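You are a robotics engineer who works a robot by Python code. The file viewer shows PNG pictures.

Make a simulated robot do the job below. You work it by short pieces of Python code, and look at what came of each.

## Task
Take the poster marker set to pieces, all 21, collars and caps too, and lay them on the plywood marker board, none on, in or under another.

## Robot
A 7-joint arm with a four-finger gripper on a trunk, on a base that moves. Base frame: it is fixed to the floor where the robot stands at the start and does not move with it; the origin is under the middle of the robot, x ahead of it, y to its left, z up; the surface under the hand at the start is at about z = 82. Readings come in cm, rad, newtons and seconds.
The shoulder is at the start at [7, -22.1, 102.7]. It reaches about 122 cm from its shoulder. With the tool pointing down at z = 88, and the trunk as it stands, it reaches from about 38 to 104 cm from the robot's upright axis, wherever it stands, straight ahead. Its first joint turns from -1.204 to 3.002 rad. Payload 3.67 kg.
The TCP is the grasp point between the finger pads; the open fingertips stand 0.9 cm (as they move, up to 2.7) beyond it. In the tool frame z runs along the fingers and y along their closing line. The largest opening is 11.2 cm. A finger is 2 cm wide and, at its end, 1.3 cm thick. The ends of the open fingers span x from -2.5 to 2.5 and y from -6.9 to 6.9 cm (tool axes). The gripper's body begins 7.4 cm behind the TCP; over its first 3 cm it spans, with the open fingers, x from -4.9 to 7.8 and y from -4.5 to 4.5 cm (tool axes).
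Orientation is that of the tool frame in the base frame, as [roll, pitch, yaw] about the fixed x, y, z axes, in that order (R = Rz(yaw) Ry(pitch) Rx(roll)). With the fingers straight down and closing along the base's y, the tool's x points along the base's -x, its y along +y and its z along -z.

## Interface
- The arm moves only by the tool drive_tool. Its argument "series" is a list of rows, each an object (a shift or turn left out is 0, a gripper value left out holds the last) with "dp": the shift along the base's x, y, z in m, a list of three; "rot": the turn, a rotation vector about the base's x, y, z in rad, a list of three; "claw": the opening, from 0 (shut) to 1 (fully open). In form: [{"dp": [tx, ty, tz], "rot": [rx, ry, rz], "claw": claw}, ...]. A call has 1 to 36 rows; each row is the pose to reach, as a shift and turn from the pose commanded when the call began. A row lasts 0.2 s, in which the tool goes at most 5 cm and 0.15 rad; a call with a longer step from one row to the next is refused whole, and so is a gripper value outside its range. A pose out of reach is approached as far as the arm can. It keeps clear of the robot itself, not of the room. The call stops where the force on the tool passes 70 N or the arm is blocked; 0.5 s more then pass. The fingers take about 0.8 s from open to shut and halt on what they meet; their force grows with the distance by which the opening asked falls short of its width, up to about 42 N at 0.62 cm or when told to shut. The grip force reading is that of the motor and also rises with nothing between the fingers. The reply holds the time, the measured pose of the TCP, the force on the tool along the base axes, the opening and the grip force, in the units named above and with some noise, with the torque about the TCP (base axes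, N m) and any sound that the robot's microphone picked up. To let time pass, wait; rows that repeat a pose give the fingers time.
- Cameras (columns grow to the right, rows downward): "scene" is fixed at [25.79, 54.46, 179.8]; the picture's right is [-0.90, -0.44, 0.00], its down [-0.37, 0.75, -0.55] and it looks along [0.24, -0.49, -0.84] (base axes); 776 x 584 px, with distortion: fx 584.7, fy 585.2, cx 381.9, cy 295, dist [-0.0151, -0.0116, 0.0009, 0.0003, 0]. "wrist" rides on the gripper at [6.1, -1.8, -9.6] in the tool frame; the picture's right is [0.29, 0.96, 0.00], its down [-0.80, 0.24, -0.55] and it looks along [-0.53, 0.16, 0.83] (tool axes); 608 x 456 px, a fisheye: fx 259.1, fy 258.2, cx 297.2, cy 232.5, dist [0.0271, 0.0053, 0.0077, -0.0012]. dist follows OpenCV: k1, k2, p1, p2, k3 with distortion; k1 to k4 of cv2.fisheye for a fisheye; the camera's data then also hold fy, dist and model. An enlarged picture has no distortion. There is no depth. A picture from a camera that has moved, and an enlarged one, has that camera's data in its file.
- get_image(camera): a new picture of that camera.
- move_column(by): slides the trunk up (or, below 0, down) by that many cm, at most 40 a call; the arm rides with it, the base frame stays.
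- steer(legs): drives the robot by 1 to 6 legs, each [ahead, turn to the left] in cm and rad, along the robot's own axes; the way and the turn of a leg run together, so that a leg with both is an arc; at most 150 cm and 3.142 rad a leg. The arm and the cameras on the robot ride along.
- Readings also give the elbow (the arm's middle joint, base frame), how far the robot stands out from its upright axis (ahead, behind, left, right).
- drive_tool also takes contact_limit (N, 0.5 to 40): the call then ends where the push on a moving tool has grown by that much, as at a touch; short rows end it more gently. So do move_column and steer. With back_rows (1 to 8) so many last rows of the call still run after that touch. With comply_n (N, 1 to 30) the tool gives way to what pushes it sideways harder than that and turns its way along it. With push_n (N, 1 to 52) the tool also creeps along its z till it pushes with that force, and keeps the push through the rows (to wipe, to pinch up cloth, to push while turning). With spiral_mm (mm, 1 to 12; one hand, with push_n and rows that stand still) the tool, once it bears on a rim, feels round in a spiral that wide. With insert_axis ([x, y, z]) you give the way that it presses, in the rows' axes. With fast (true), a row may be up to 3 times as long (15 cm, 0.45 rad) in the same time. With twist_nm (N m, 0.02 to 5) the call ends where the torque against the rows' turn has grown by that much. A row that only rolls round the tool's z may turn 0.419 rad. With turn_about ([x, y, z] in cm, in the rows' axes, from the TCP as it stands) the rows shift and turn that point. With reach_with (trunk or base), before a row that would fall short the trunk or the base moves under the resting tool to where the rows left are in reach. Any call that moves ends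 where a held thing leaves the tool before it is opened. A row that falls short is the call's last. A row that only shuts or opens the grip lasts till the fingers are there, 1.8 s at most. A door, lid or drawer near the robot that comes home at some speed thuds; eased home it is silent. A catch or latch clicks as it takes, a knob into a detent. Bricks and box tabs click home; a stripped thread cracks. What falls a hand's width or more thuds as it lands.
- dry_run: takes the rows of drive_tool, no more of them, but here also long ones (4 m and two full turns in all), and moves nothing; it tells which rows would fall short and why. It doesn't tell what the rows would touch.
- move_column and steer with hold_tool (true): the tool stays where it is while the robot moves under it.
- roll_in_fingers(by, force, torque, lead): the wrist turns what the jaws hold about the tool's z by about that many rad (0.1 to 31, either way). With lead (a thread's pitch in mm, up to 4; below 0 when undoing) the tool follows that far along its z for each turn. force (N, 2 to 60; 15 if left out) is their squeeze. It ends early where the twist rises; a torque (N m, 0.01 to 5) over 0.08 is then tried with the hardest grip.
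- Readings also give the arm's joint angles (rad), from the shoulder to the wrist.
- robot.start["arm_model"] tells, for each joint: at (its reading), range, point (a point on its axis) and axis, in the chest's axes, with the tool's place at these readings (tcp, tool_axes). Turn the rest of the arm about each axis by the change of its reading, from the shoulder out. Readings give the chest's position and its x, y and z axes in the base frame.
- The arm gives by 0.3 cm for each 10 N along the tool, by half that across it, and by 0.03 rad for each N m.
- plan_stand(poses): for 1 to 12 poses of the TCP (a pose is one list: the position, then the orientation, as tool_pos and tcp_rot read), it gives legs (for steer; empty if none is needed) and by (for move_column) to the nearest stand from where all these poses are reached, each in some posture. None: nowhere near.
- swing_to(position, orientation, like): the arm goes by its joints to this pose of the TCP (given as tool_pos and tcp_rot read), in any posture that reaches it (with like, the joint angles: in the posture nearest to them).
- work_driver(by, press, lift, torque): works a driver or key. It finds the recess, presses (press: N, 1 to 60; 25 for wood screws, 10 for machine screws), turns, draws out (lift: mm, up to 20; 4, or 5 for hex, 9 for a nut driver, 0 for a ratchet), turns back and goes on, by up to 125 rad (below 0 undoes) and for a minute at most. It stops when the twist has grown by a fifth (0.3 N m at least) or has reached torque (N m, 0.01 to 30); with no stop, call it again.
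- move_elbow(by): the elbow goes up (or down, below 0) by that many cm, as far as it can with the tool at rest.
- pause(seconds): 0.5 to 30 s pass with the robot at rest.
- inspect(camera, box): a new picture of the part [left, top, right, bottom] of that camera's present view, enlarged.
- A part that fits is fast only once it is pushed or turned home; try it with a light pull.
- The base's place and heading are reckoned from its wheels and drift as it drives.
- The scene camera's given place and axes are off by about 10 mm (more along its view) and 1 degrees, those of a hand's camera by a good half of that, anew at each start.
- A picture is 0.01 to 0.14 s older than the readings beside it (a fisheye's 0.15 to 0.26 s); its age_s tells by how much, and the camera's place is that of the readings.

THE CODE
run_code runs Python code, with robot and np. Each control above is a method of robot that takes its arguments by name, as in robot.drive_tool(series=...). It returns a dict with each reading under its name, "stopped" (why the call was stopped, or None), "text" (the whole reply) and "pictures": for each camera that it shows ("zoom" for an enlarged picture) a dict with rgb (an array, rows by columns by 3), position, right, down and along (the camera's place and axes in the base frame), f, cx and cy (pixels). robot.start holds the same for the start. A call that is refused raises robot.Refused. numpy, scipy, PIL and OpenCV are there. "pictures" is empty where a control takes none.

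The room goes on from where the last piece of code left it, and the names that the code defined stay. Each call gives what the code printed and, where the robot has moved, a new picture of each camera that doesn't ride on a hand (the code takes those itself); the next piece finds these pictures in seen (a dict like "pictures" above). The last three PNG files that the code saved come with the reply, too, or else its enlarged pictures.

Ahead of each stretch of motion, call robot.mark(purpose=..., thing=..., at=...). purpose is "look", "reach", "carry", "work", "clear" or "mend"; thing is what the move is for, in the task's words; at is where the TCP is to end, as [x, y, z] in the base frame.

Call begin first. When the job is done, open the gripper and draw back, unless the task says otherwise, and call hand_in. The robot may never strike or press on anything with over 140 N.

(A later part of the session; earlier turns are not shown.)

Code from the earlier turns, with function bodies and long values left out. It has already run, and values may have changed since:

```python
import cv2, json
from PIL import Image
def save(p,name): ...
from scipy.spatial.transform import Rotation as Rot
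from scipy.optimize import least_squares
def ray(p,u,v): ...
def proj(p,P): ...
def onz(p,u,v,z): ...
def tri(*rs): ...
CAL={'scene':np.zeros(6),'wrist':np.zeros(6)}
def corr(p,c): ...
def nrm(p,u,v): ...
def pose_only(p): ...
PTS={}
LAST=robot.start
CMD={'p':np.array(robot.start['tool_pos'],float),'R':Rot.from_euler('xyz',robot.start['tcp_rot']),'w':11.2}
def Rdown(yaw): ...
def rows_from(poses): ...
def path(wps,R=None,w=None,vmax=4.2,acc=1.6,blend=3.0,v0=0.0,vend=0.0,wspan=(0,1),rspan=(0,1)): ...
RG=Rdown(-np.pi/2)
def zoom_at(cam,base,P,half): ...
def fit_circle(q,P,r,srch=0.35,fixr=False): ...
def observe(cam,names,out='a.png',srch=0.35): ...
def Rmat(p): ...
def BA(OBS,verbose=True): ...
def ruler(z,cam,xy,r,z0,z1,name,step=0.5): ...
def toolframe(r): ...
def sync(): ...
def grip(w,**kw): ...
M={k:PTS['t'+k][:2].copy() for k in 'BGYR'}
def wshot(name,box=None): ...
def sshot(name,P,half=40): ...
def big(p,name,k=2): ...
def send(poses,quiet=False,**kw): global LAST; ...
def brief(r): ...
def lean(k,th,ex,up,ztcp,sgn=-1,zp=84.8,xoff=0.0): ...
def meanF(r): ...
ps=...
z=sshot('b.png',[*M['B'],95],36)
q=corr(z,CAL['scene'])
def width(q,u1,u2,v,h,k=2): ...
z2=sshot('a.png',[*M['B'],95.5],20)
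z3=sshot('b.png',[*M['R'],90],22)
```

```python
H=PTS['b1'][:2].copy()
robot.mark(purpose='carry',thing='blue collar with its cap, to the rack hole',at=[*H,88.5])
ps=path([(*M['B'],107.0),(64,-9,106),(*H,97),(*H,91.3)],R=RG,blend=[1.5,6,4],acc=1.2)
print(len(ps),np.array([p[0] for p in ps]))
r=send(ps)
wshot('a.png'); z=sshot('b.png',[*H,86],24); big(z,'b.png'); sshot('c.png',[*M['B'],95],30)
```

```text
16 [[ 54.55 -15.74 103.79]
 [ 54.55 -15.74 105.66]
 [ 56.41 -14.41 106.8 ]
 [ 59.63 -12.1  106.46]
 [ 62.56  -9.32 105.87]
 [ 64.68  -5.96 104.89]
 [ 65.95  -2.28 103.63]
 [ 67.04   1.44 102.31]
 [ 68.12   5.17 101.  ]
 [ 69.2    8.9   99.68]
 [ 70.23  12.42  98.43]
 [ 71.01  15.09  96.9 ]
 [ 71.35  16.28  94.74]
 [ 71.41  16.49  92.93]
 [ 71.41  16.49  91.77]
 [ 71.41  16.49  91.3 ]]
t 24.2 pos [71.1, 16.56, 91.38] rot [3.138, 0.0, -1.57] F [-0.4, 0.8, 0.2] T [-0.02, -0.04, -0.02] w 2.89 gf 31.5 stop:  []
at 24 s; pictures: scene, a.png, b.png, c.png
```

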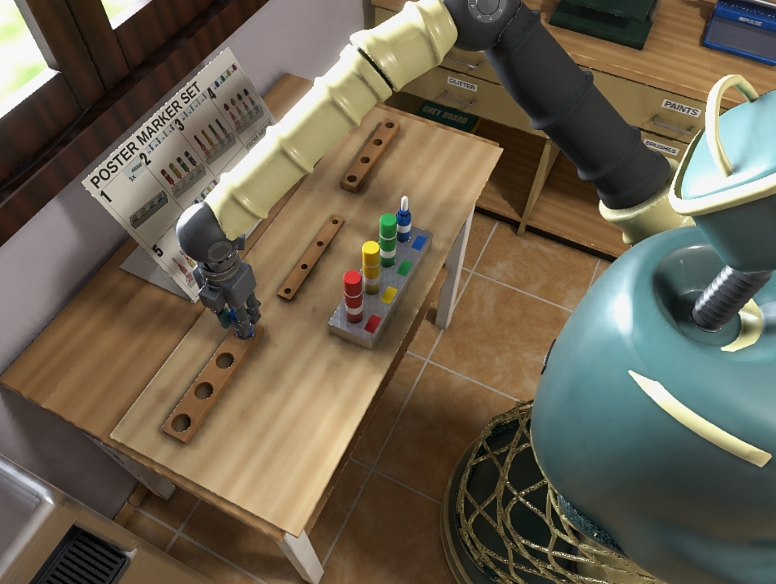

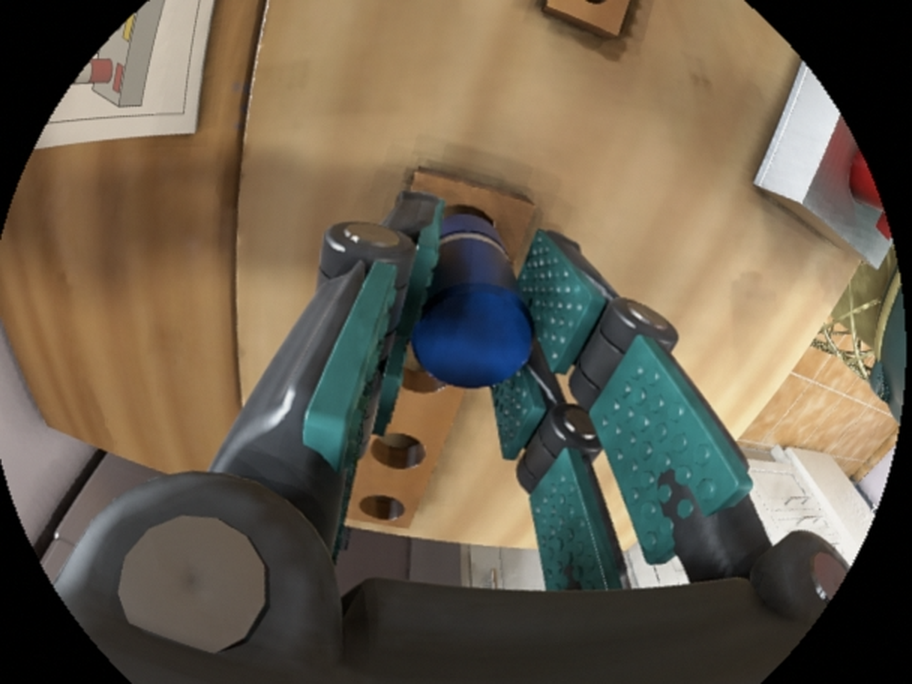

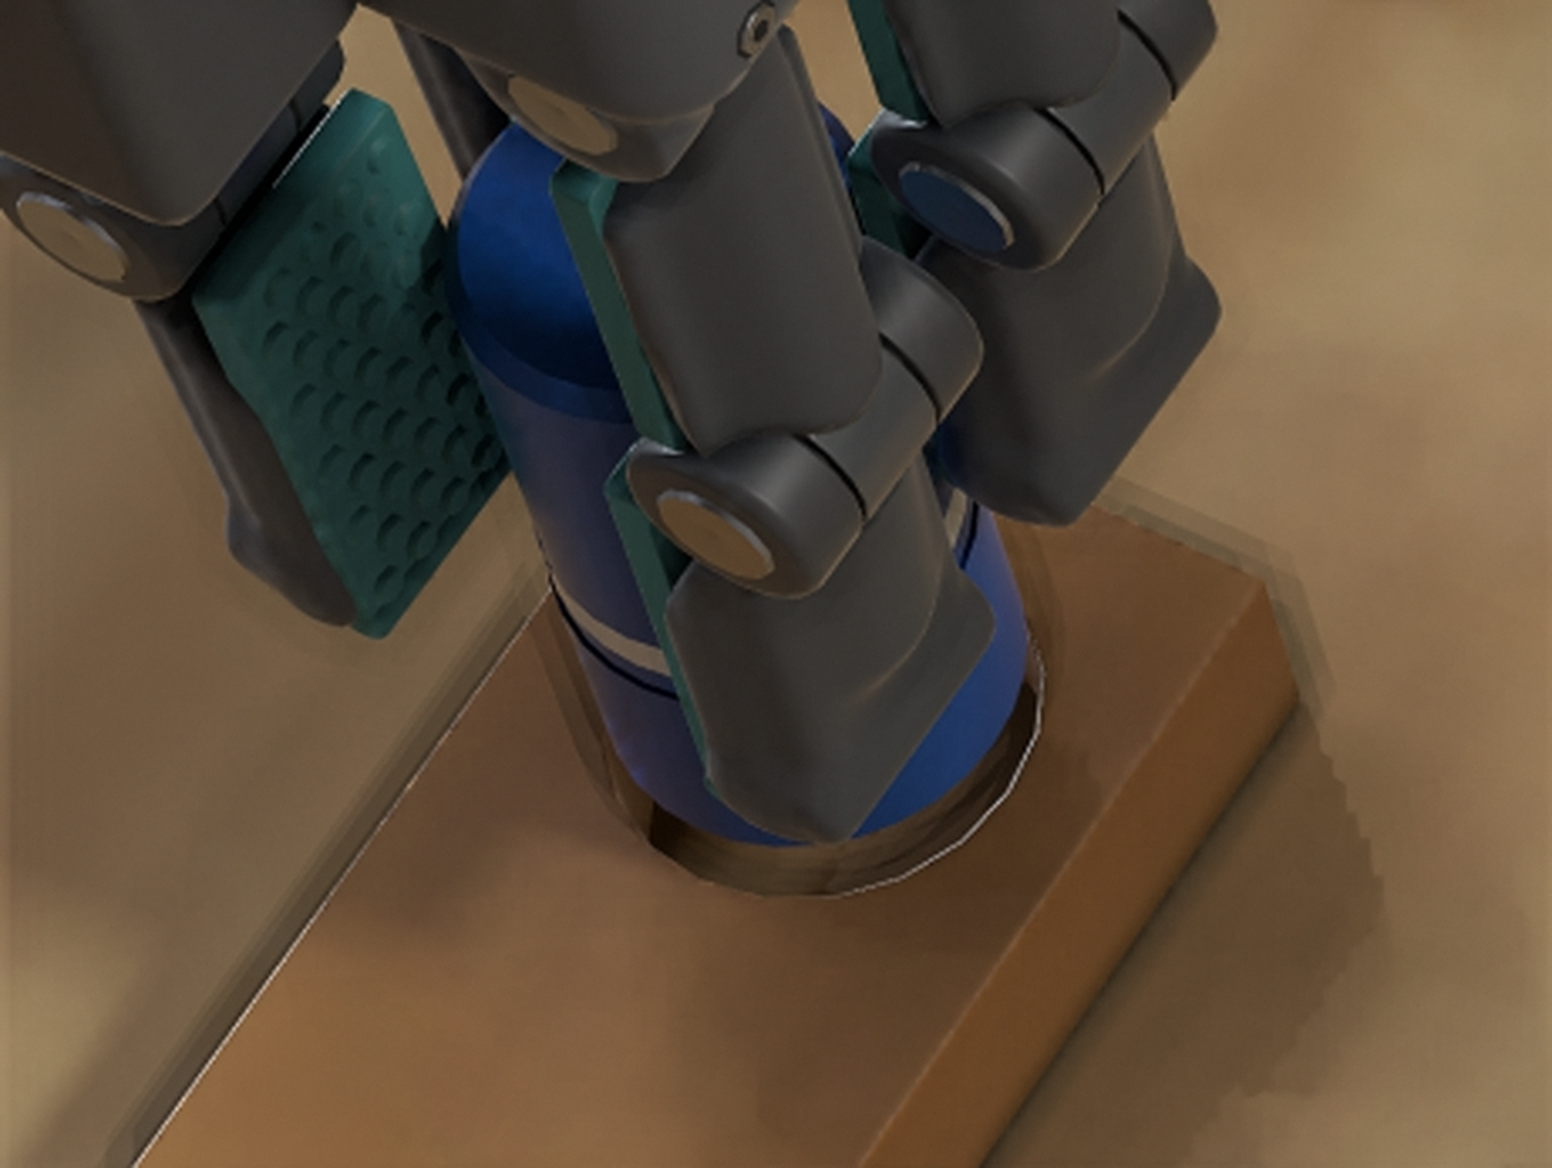

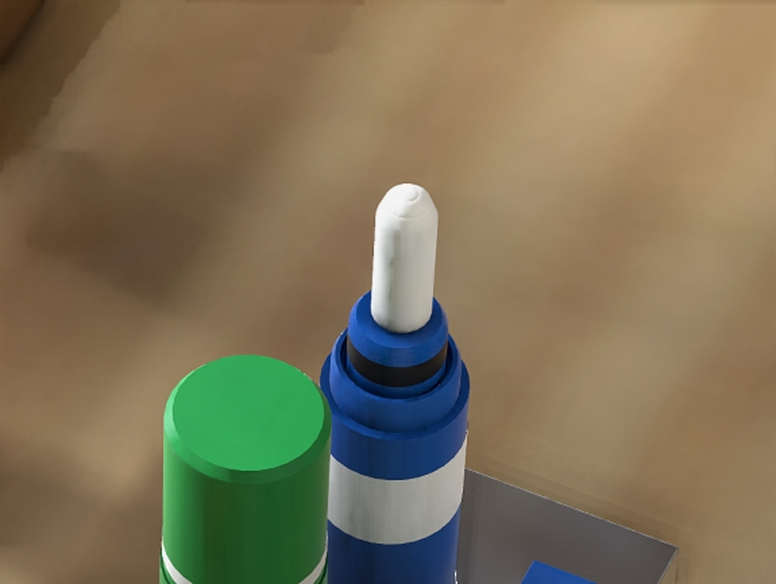

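```python
def overlay(z,cam,circles,name,k=2):
    q=corr(z,CAL[cam]); im=cv2.resize(z['rgb'],None,fx=k,fy=k,interpolation=cv2.INTER_CUBIC)
    im=(255*(im/255.)**0.7).astype(np.uint8)
    th=np.linspace(0,2*np.pi,60,endpoint=False)
    for c,r,col,*Rm in circles:
        U=np.c_[np.cos(th),np.sin(th),0*th]
        if Rm: U=U@Rm[0].T
        for a in (proj(q,np.array(c)+r*U)+.5)*k-.5: cv2.circle(im,(int(round(a[0])),int(round(a[1]))),2,col,-1)
    Image.fromarray(im).save(name)
p_,R_=toolframe(LAST)
cb=p_+R_@[0,0,5.85]
zw=robot.inspect(camera='wrist',box=[265,100,365,200])['pictures']['zoom']
cs=[(cb,1.575,(0,255,0),R_),(PTS['b1'],1.65,(255,0,255))]
overlay(zw,'wrist',cs,'a.png'); overlay(z,'scene',cs,'b.png')
print(cb)
o,_=observe('wrist',['b3','b4'],'c.png',0.4)
```

```text
[71.08 16.56 85.53]
b3 [-0.12 -0.32  0.  ] 1.618 0.97
b4 [-0.12 -0.42  0.  ] 1.613 0.98
at 24 s; pictures: a.png, b.png, c.png
```

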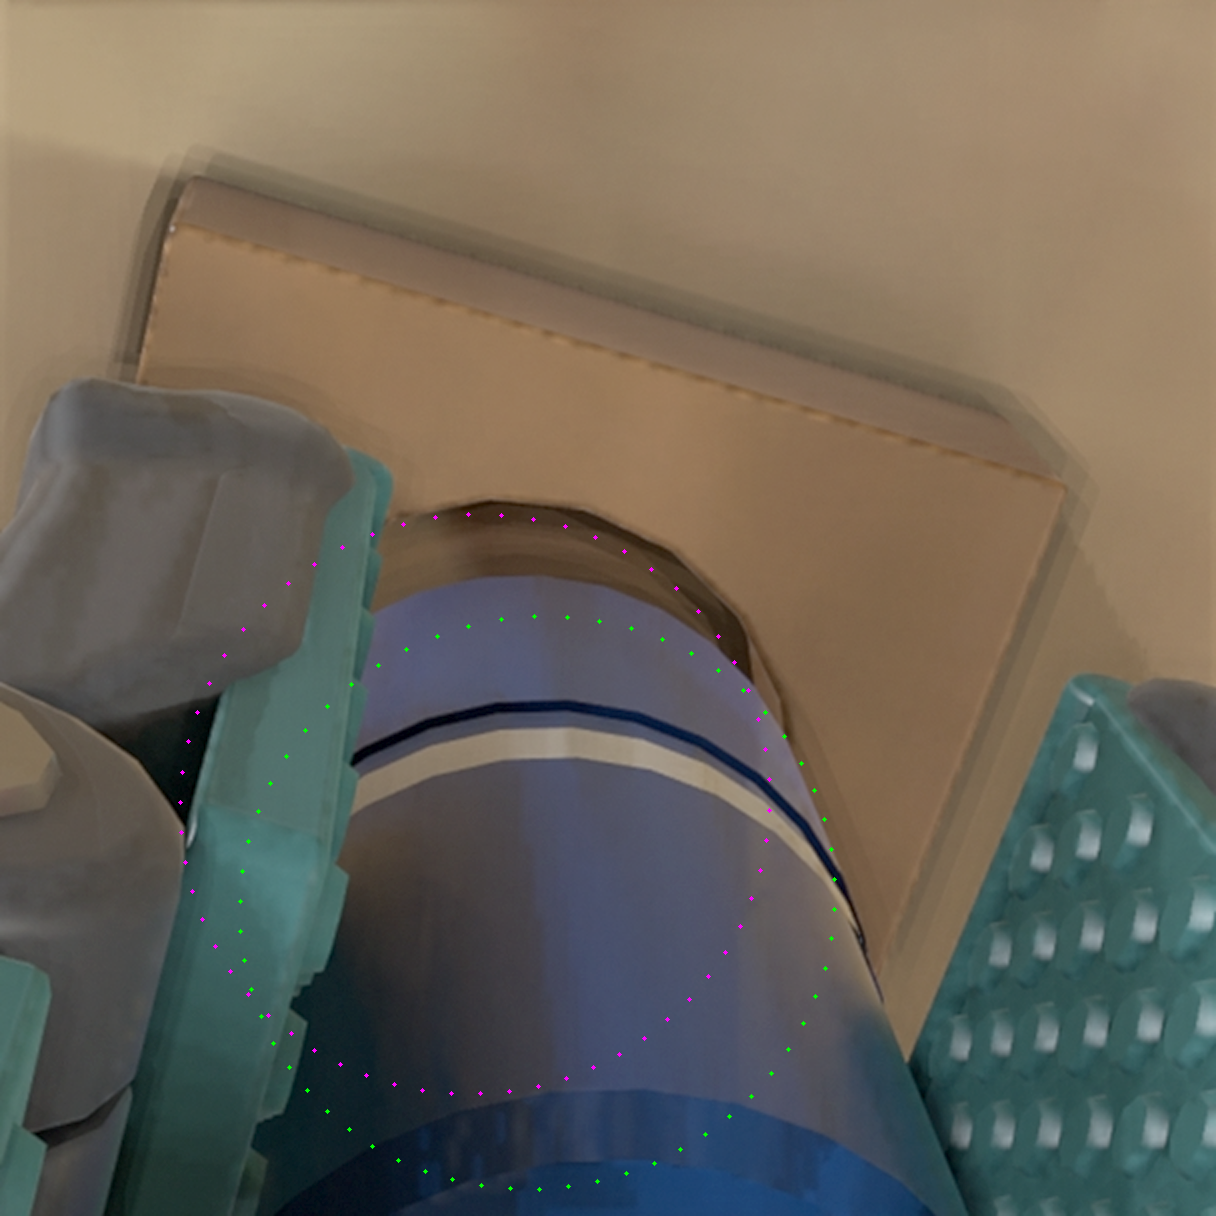

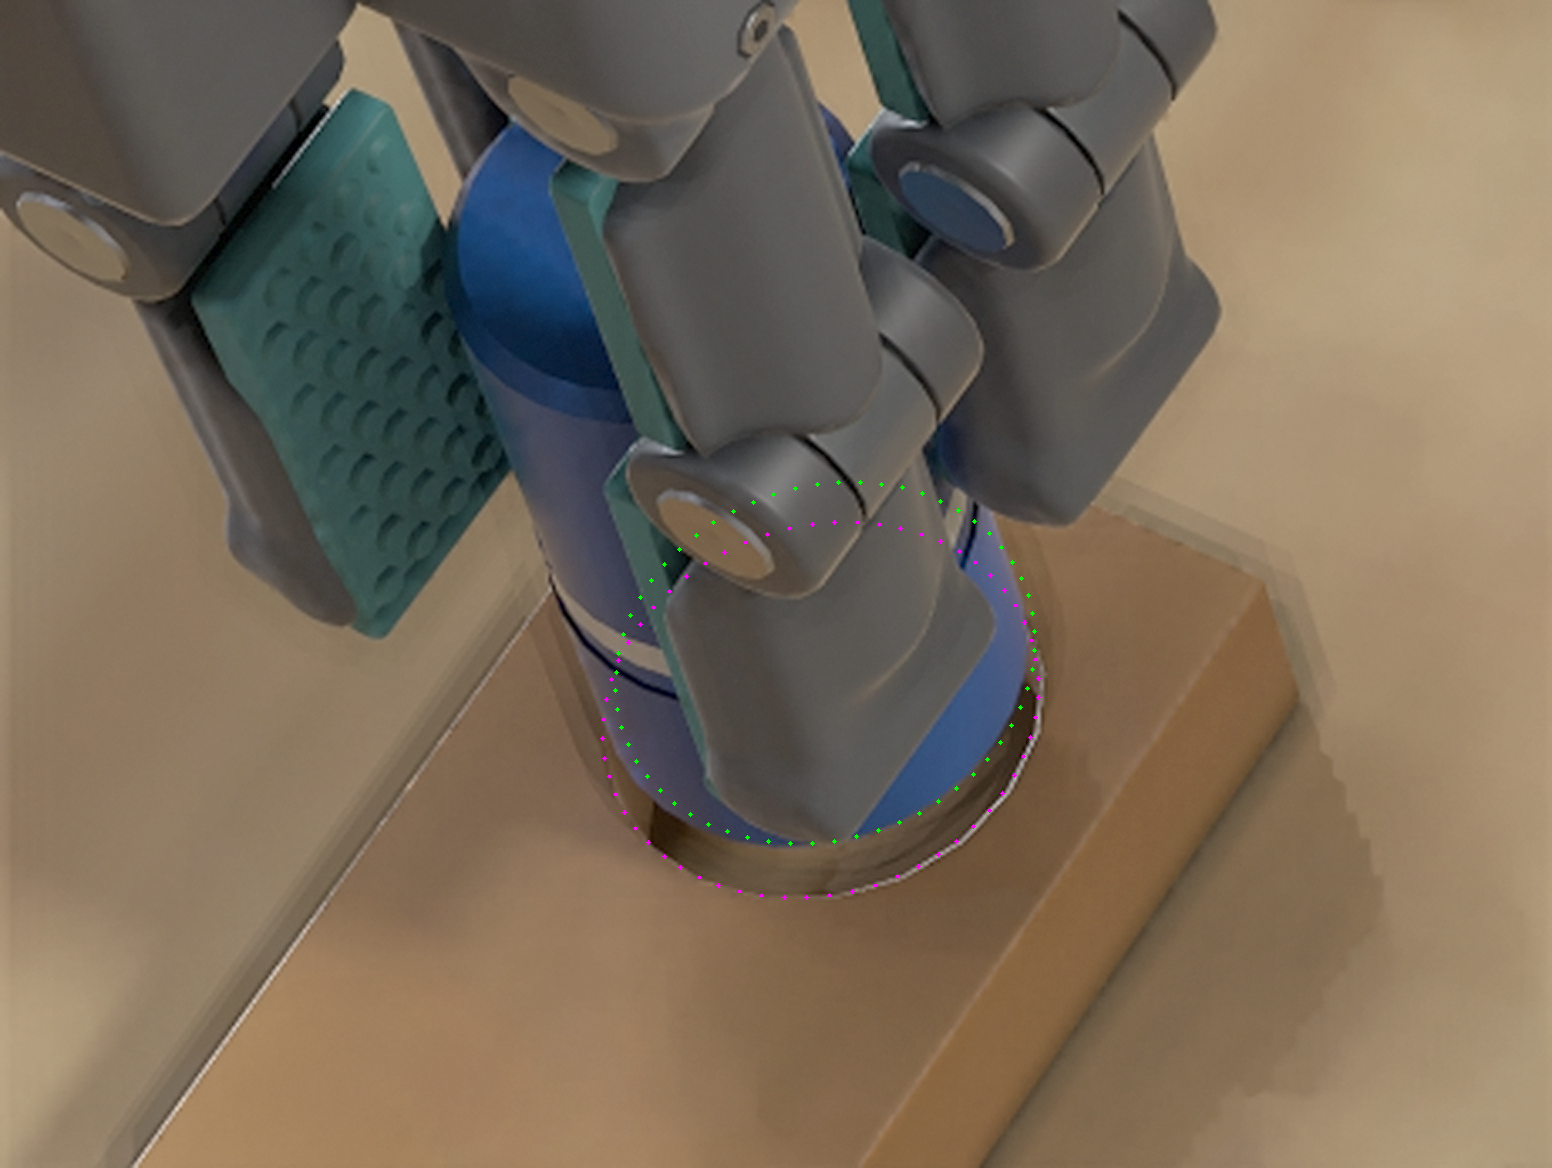

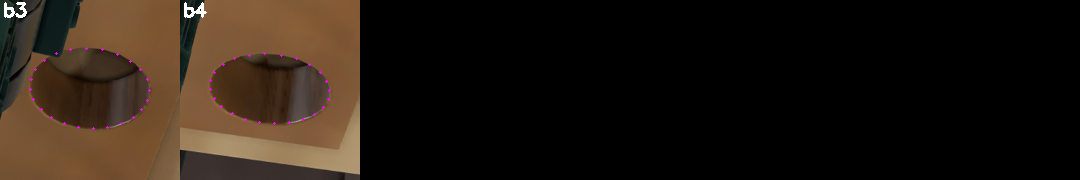

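```python
def fit2(views,c0,r):
    def f(c):
        out=[]
        for q,pts,k in views:
            for u,v in pts: out.append(np.linalg.norm(onz(q,(u+.5)/k-.5,(v+.5)/k-.5,c[2])[:2]-c[:2])-r)
        return np.array(out)
    s=least_squares(f,c0); return s.x,np.abs(s.fun).max()
qw=corr(zw,CAL['wrist']); qs=corr(z,CAL['scene'])
cc=fit2([(qw,[(380,608),(430,589),(480,577),(540,576),(600,587),(650,609),(700,640),(750,679)],2),(qs,[(622,770),(655,803),(700,828),(750,843),(790,846),(880,830),(940,803),(990,755),(1020,695)],2)],cb,1.575)
hh=fit2([(qw,[(395,519),(440,510),(495,501),(580,511),(625,530),(670,552),(712,590),(742,625)],2),(qs,[(652,847),(700,879),(765,895),(835,896),(900,877),(960,843),(1005,797),(1038,730),(1043,670)],2)],PTS['b1'],1.64)
print(cc,hh,hh[0]-cc[0], CMD['p'], R_.T@(cc[0]-p_))
```

```text
(array([71.26, 16.49, 85.2 ]), np.float64(0.06501260145598464)) (array([71.39, 16.42, 84.32]), np.float64(0.06999724716924516)) [ 0.13 -0.07 -0.87] [71.41 16.49 91.3 ] [ 0.07 -0.18  6.18]
at 24 s; pictures: none, as the robot has not moved
```

```python
HC=np.array([71.54,16.42])
r=send([((*HC,h),RG,None) for h in (91.0,90.7,90.4,90.1,89.8,89.4,89.0,88.7,88.5,88.3,88.1)],contact_limit=4)
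z=sshot('b.png',[*H,86],24)
```

```text
t 25.6 pos [71.31, 16.37, 90.33] rot [3.138, 0.002, -1.57] F [0.1, 0.1, 1.6] T [0.01, -0.01, 0.02] w 2.89 gf 31.6 stop: stopped in row 5: the force on the tool changed by as much as was asked; th []
at 26 s; pictures: scene, b.png
```

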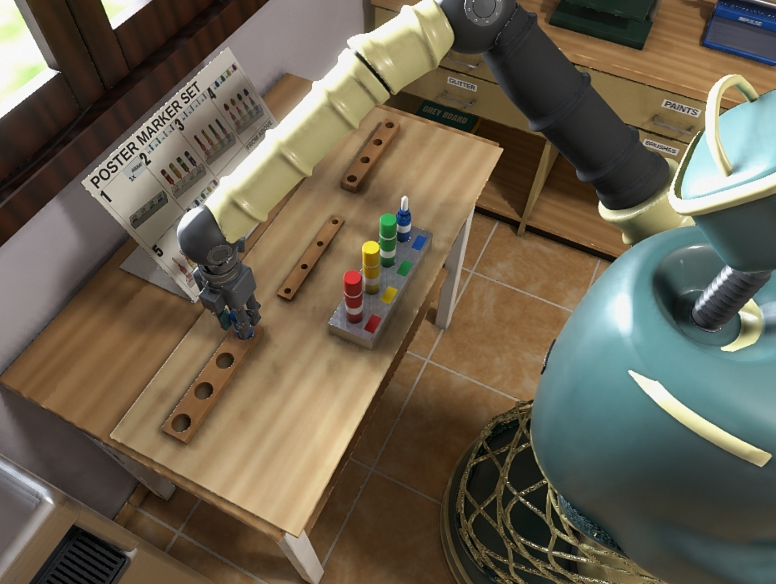

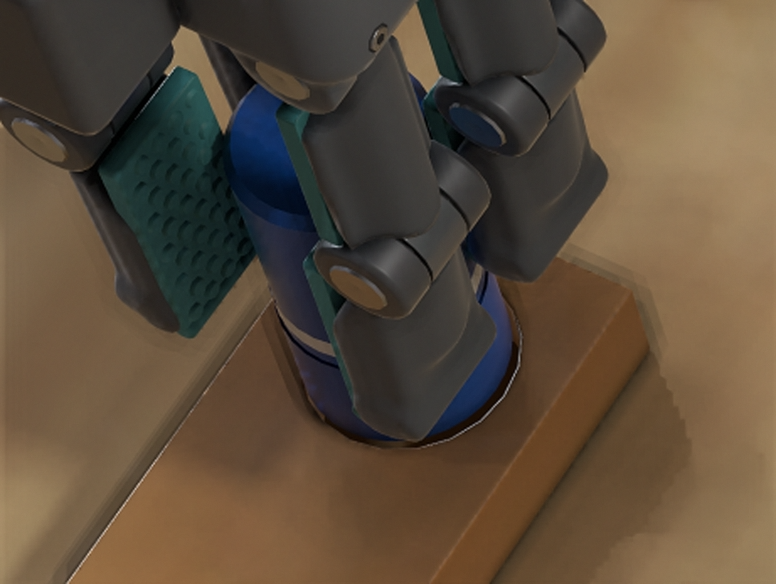

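```python
zw=robot.inspect(camera='wrist',box=[265,100,365,200])['pictures']['zoom']
overlay(zw,'wrist',[],'a.png'); z=sshot('b.png',[*H,85],16); overlay(z,'scene',[],'b.png')
```

```text
at 26 s; pictures: a.png, b.png
```

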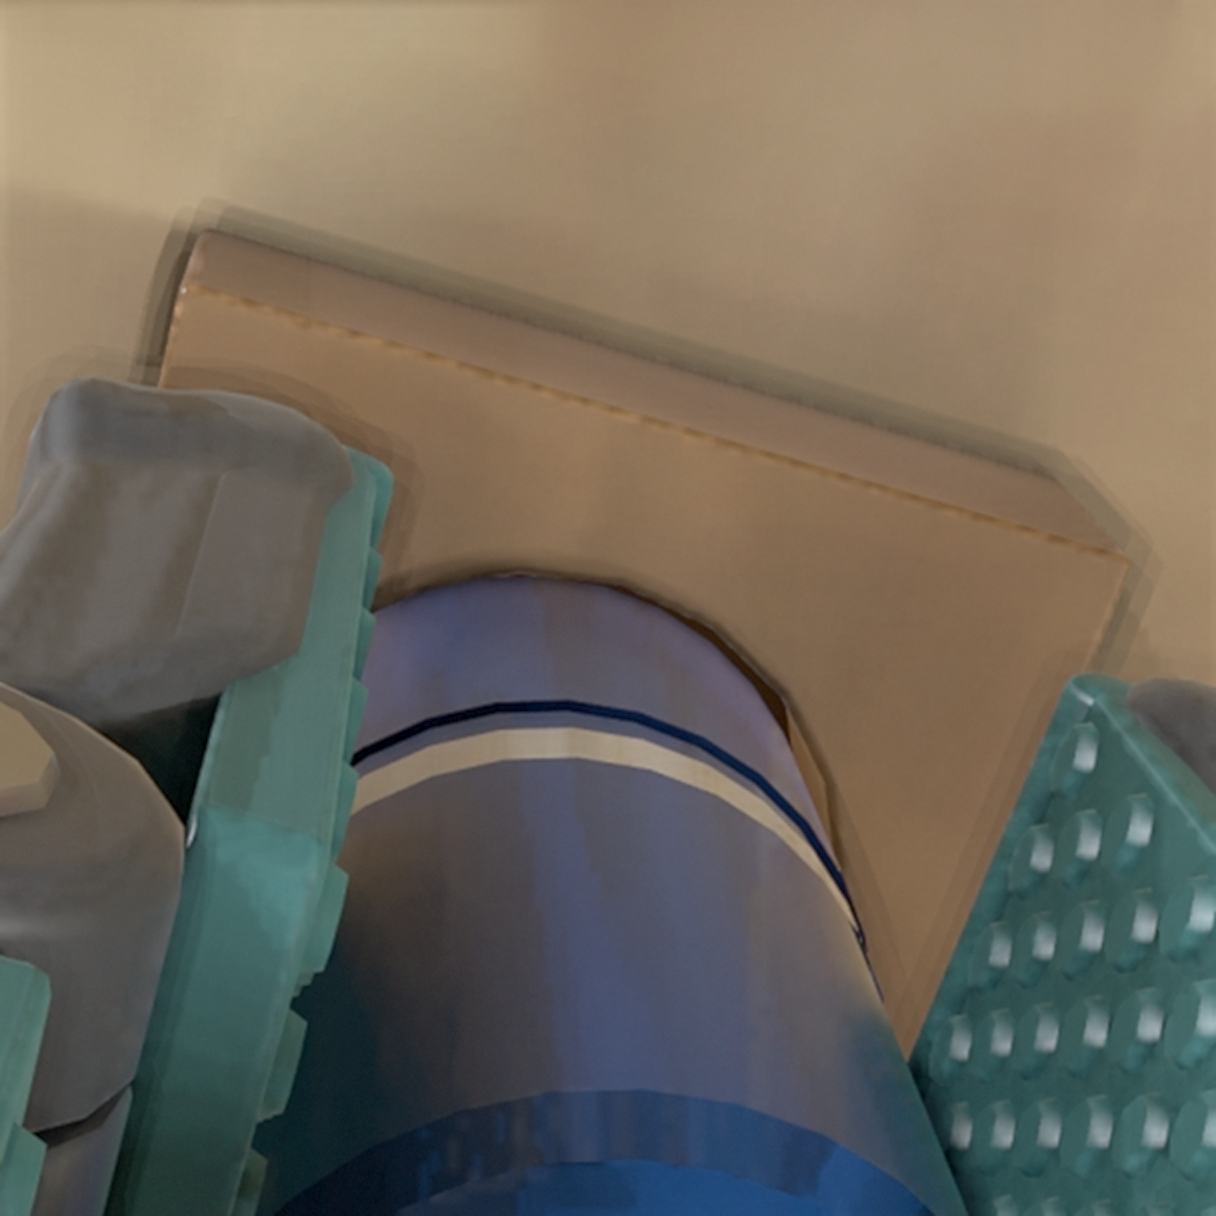

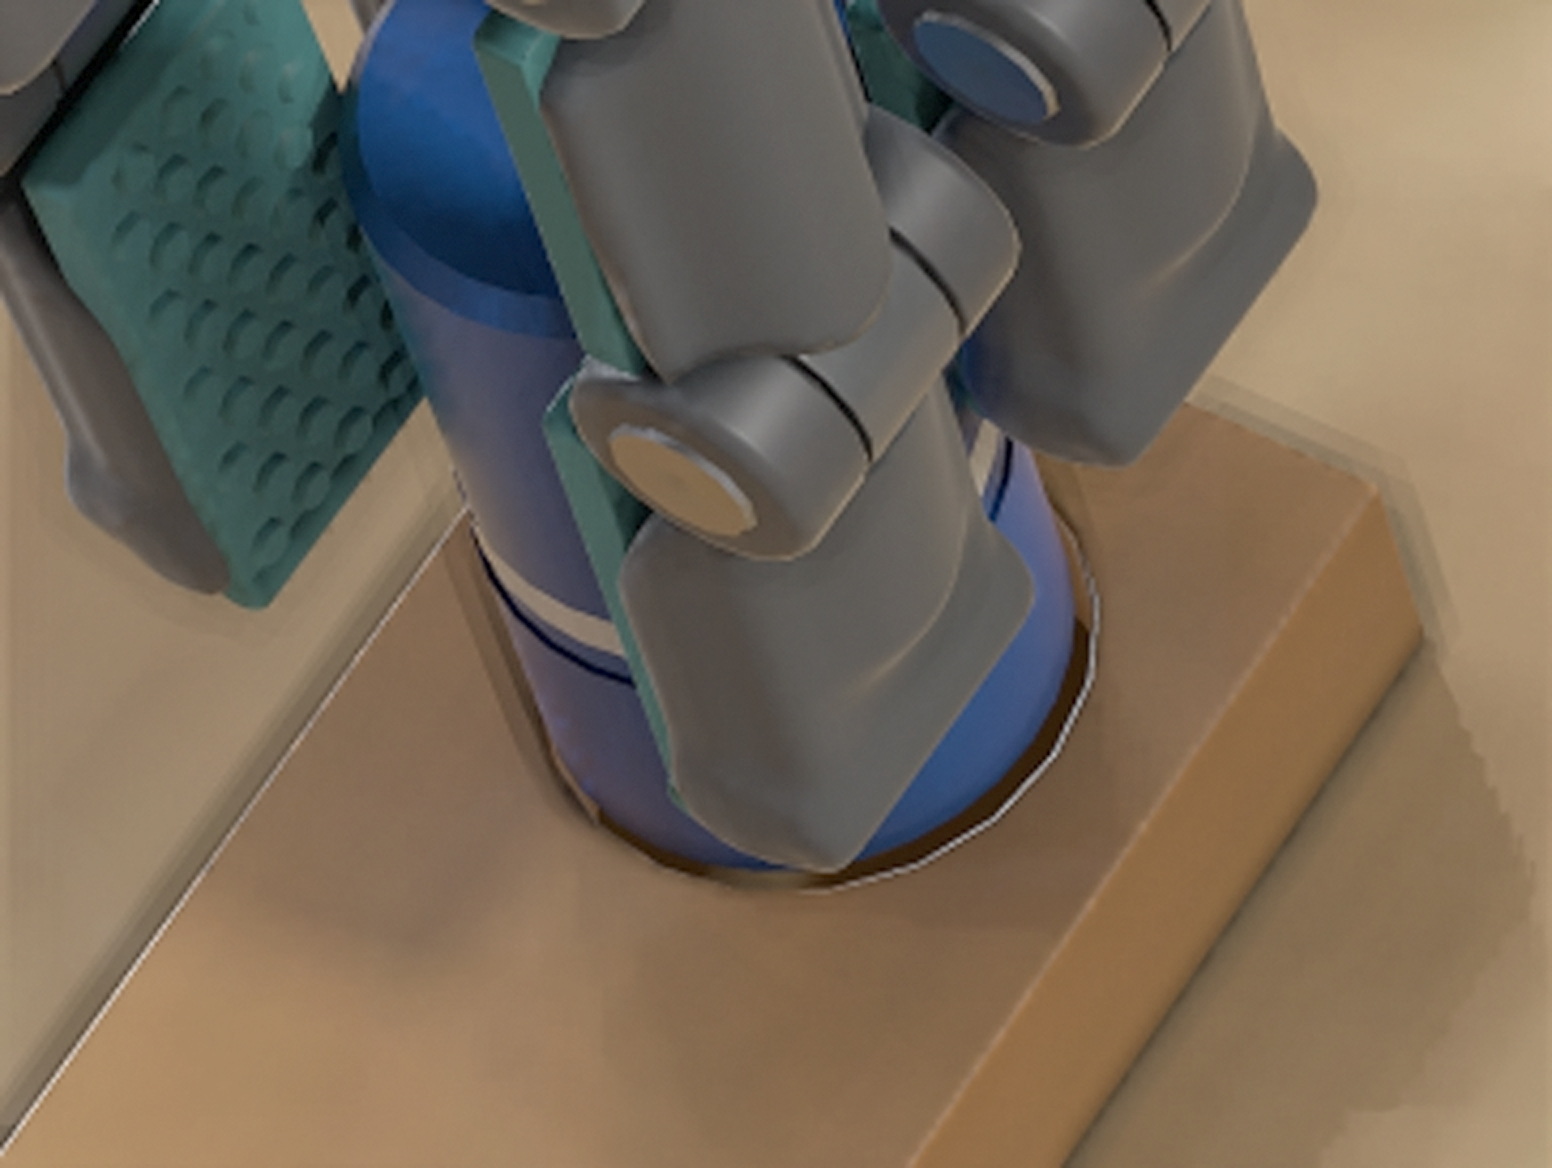

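```python
HC=np.array([71.44,16.50])
r=send([((*HC,h),RG,None) for h in (90.38,90.3,90.15,89.9,89.6,89.3,89.0,88.7,88.5,88.3,88.1)],contact_limit=5)
z=sshot('b.png',[*H,86],24)
```

```text
t 28.4 pos [71.24, 16.48, 88.68] rot [3.138, 0.0, -1.57] F [1.0, -0.2, 1.5] T [0.02, 0.02, 0.01] w 2.89 gf 32.2 stop: stopped in row 11: the force on the tool changed by as much as was asked; t []
at 28 s; pictures: scene, b.png
```

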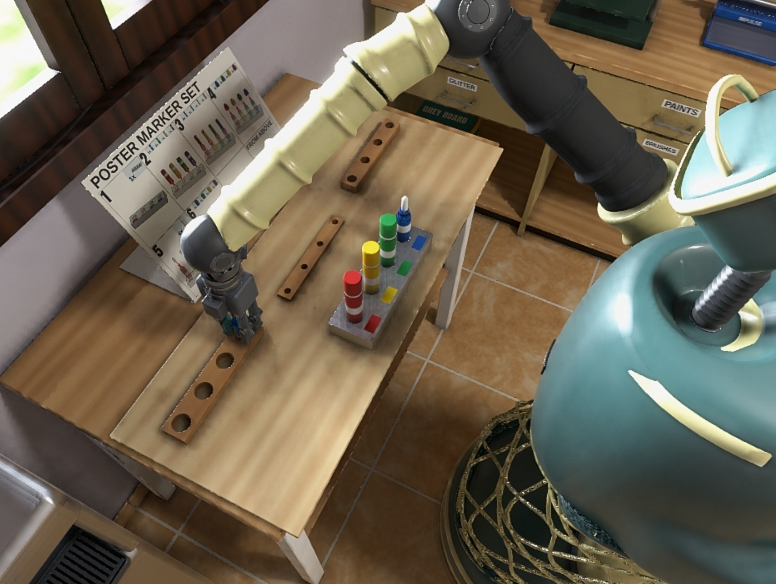

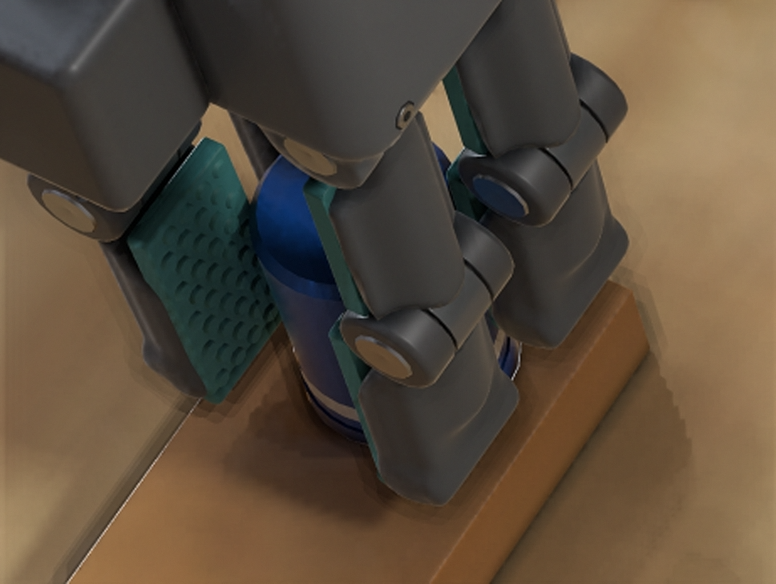

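```python
robot.mark(purpose='work',thing='blue cap, off its collar',at=[71.4,15.9,89.3])
def leanH(th,ex,up,zt=88.68,sgn=-1,zp=83.6):
    Rl=Rot.from_rotvec([-sgn*th,0,0])
    return np.array([*HC,zp+1.55*th])+Rl.apply([0,sgn*ex,zt-zp+up]),Rl*RG,None
r=send([leanH(t,e,0) for t,e in[(0.03,0.0),(0.06,0.02),(0.085,0.04),(0.10,0.06),(0.10,0.06),(0.10,0.06)]],contact_limit=10)
```

```text
t 29.8 pos [71.26, 15.89, 88.67] rot [3.138, 0.104, -1.569] F [1.5, 2.3, 0.6] T [0.0, -0.09, 0.0] w 2.89 gf 31.6 stop:  ['mean force: [0.93, 2.38, 1.35]']
at 30 s; pictures: scene
```

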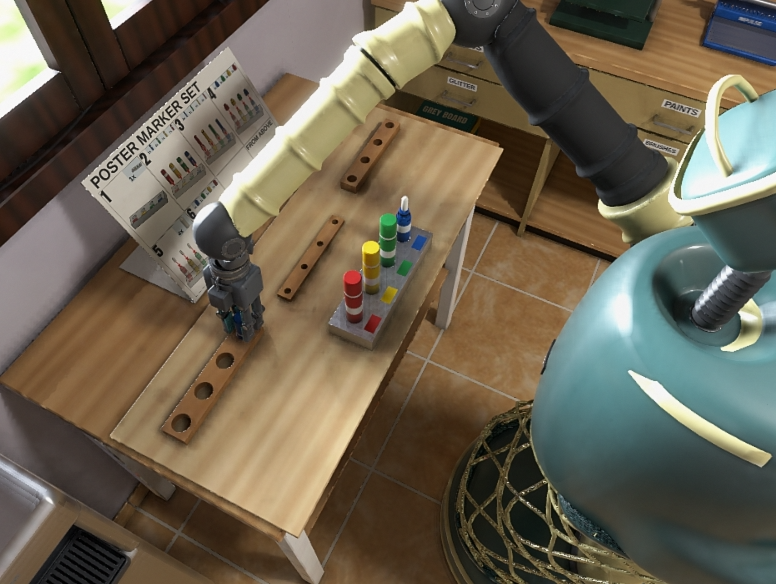

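```python
r=send([leanH(0.12,0.12,u) for u in (0,0,0.1,0.25,0.4,0.5,0.5,0.5)],contact_limit=25)
z=sshot('b.png',[*H,86],20); overlay(z,'scene',[],'b.png')
zw=robot.inspect(camera='wrist',box=[265,100,365,200])['pictures']['zoom']; overlay(zw,'wrist',[],'a.png',1)
```

```text
t 31.6 pos [71.25, 15.72, 89.07] rot [3.139, 0.128, -1.569] F [1.3, 3.9, -2.0] T [0.13, -0.04, -0.01] w 2.89 gf 31.8 stop:  ['mean force: [0.49, 4.39, -2.48]']
at 32 s; pictures: scene, b.png, a.png
```

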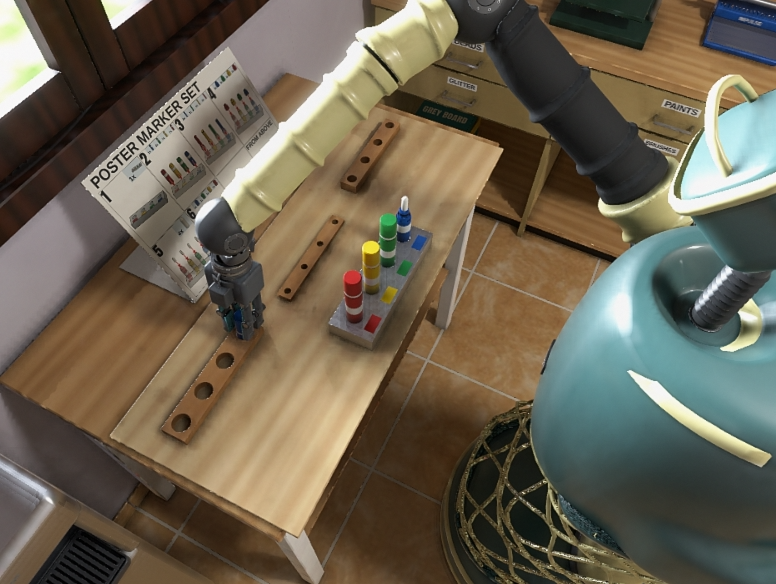

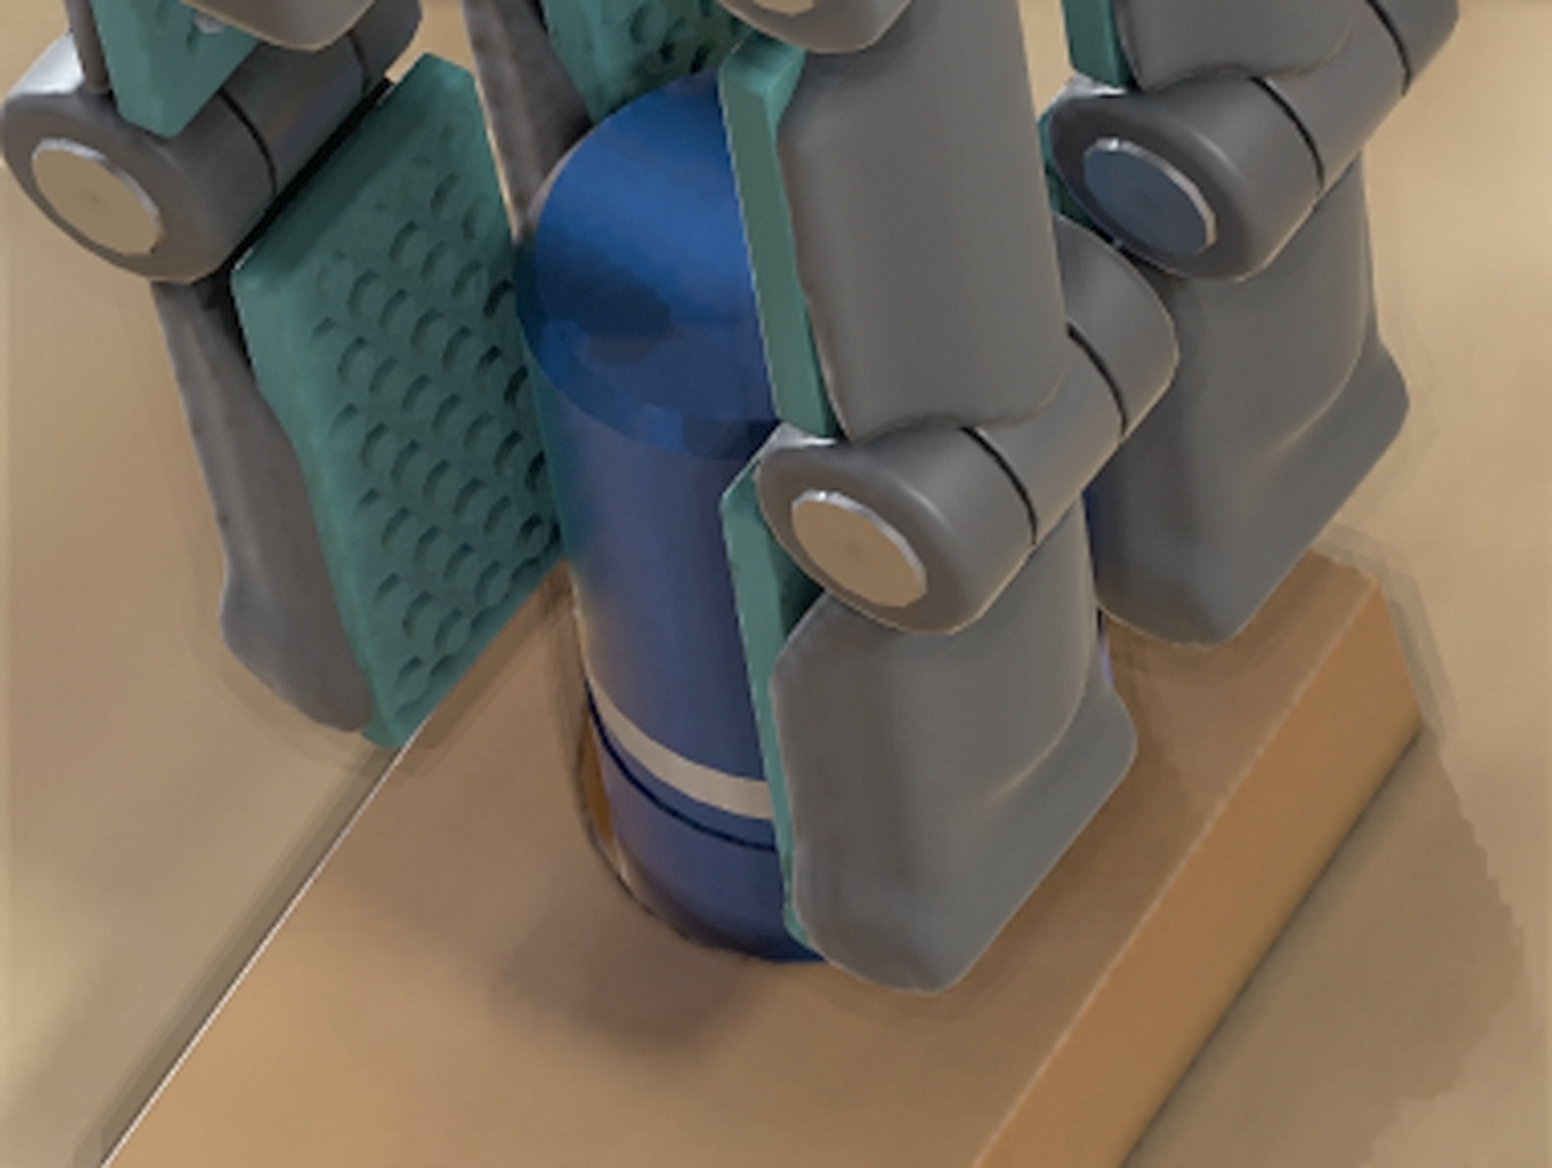

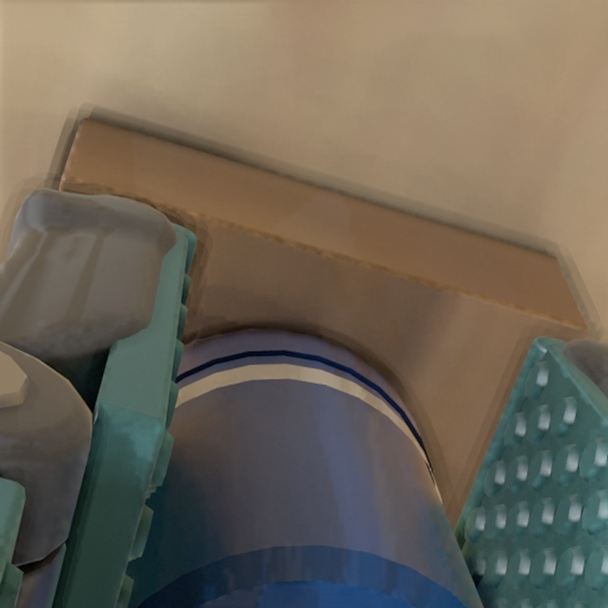

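```python
r=send([leanH(t,e,u) for t,e,u in[(0.115,0.10,0.25),(0.115,0.10,-0.05),(0.125,0.11,-0.12),(0.14,0.13,-0.12),(0.14,0.13,-0.1),(0.14,0.13,-0.1),(0.14,0.13,-0.1)]],contact_limit=20)
```

```text
t 33.2 pos [71.22, 15.72, 88.76] rot [3.139, 0.142, -1.57] F [0.8, 5.3, 3.2] T [-0.03, -0.01, 0.0] w 2.89 gf 31.5 stop:  ['mean force: [1.17, 4.05, 4.21]']
at 33 s; pictures: scene
```

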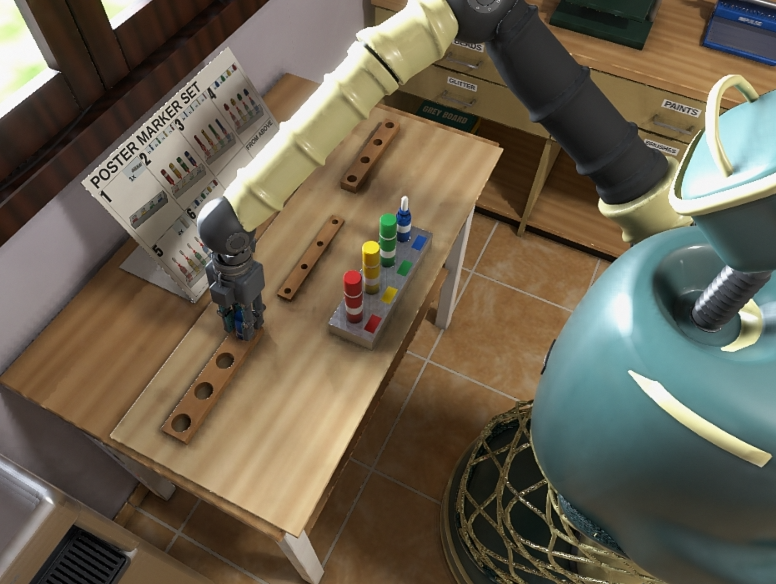

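```python
o,_=observe('scene',['b3','b4'],'c.png',0.3)
zw=robot.inspect(camera='wrist',box=[255,110,385,270])['pictures']['zoom']; overlay(zw,'wrist',[],'a.png',2)
z=sshot('b.png',[*H,86],20); overlay(z,'scene',[],'b.png')
```

```text
b3 [ 0.   -0.01  0.  ] 1.642 1.0
b4 [ 0.01 -0.    0.  ] 1.64 0.98
at 33 s; pictures: c.png, a.png, b.png
```

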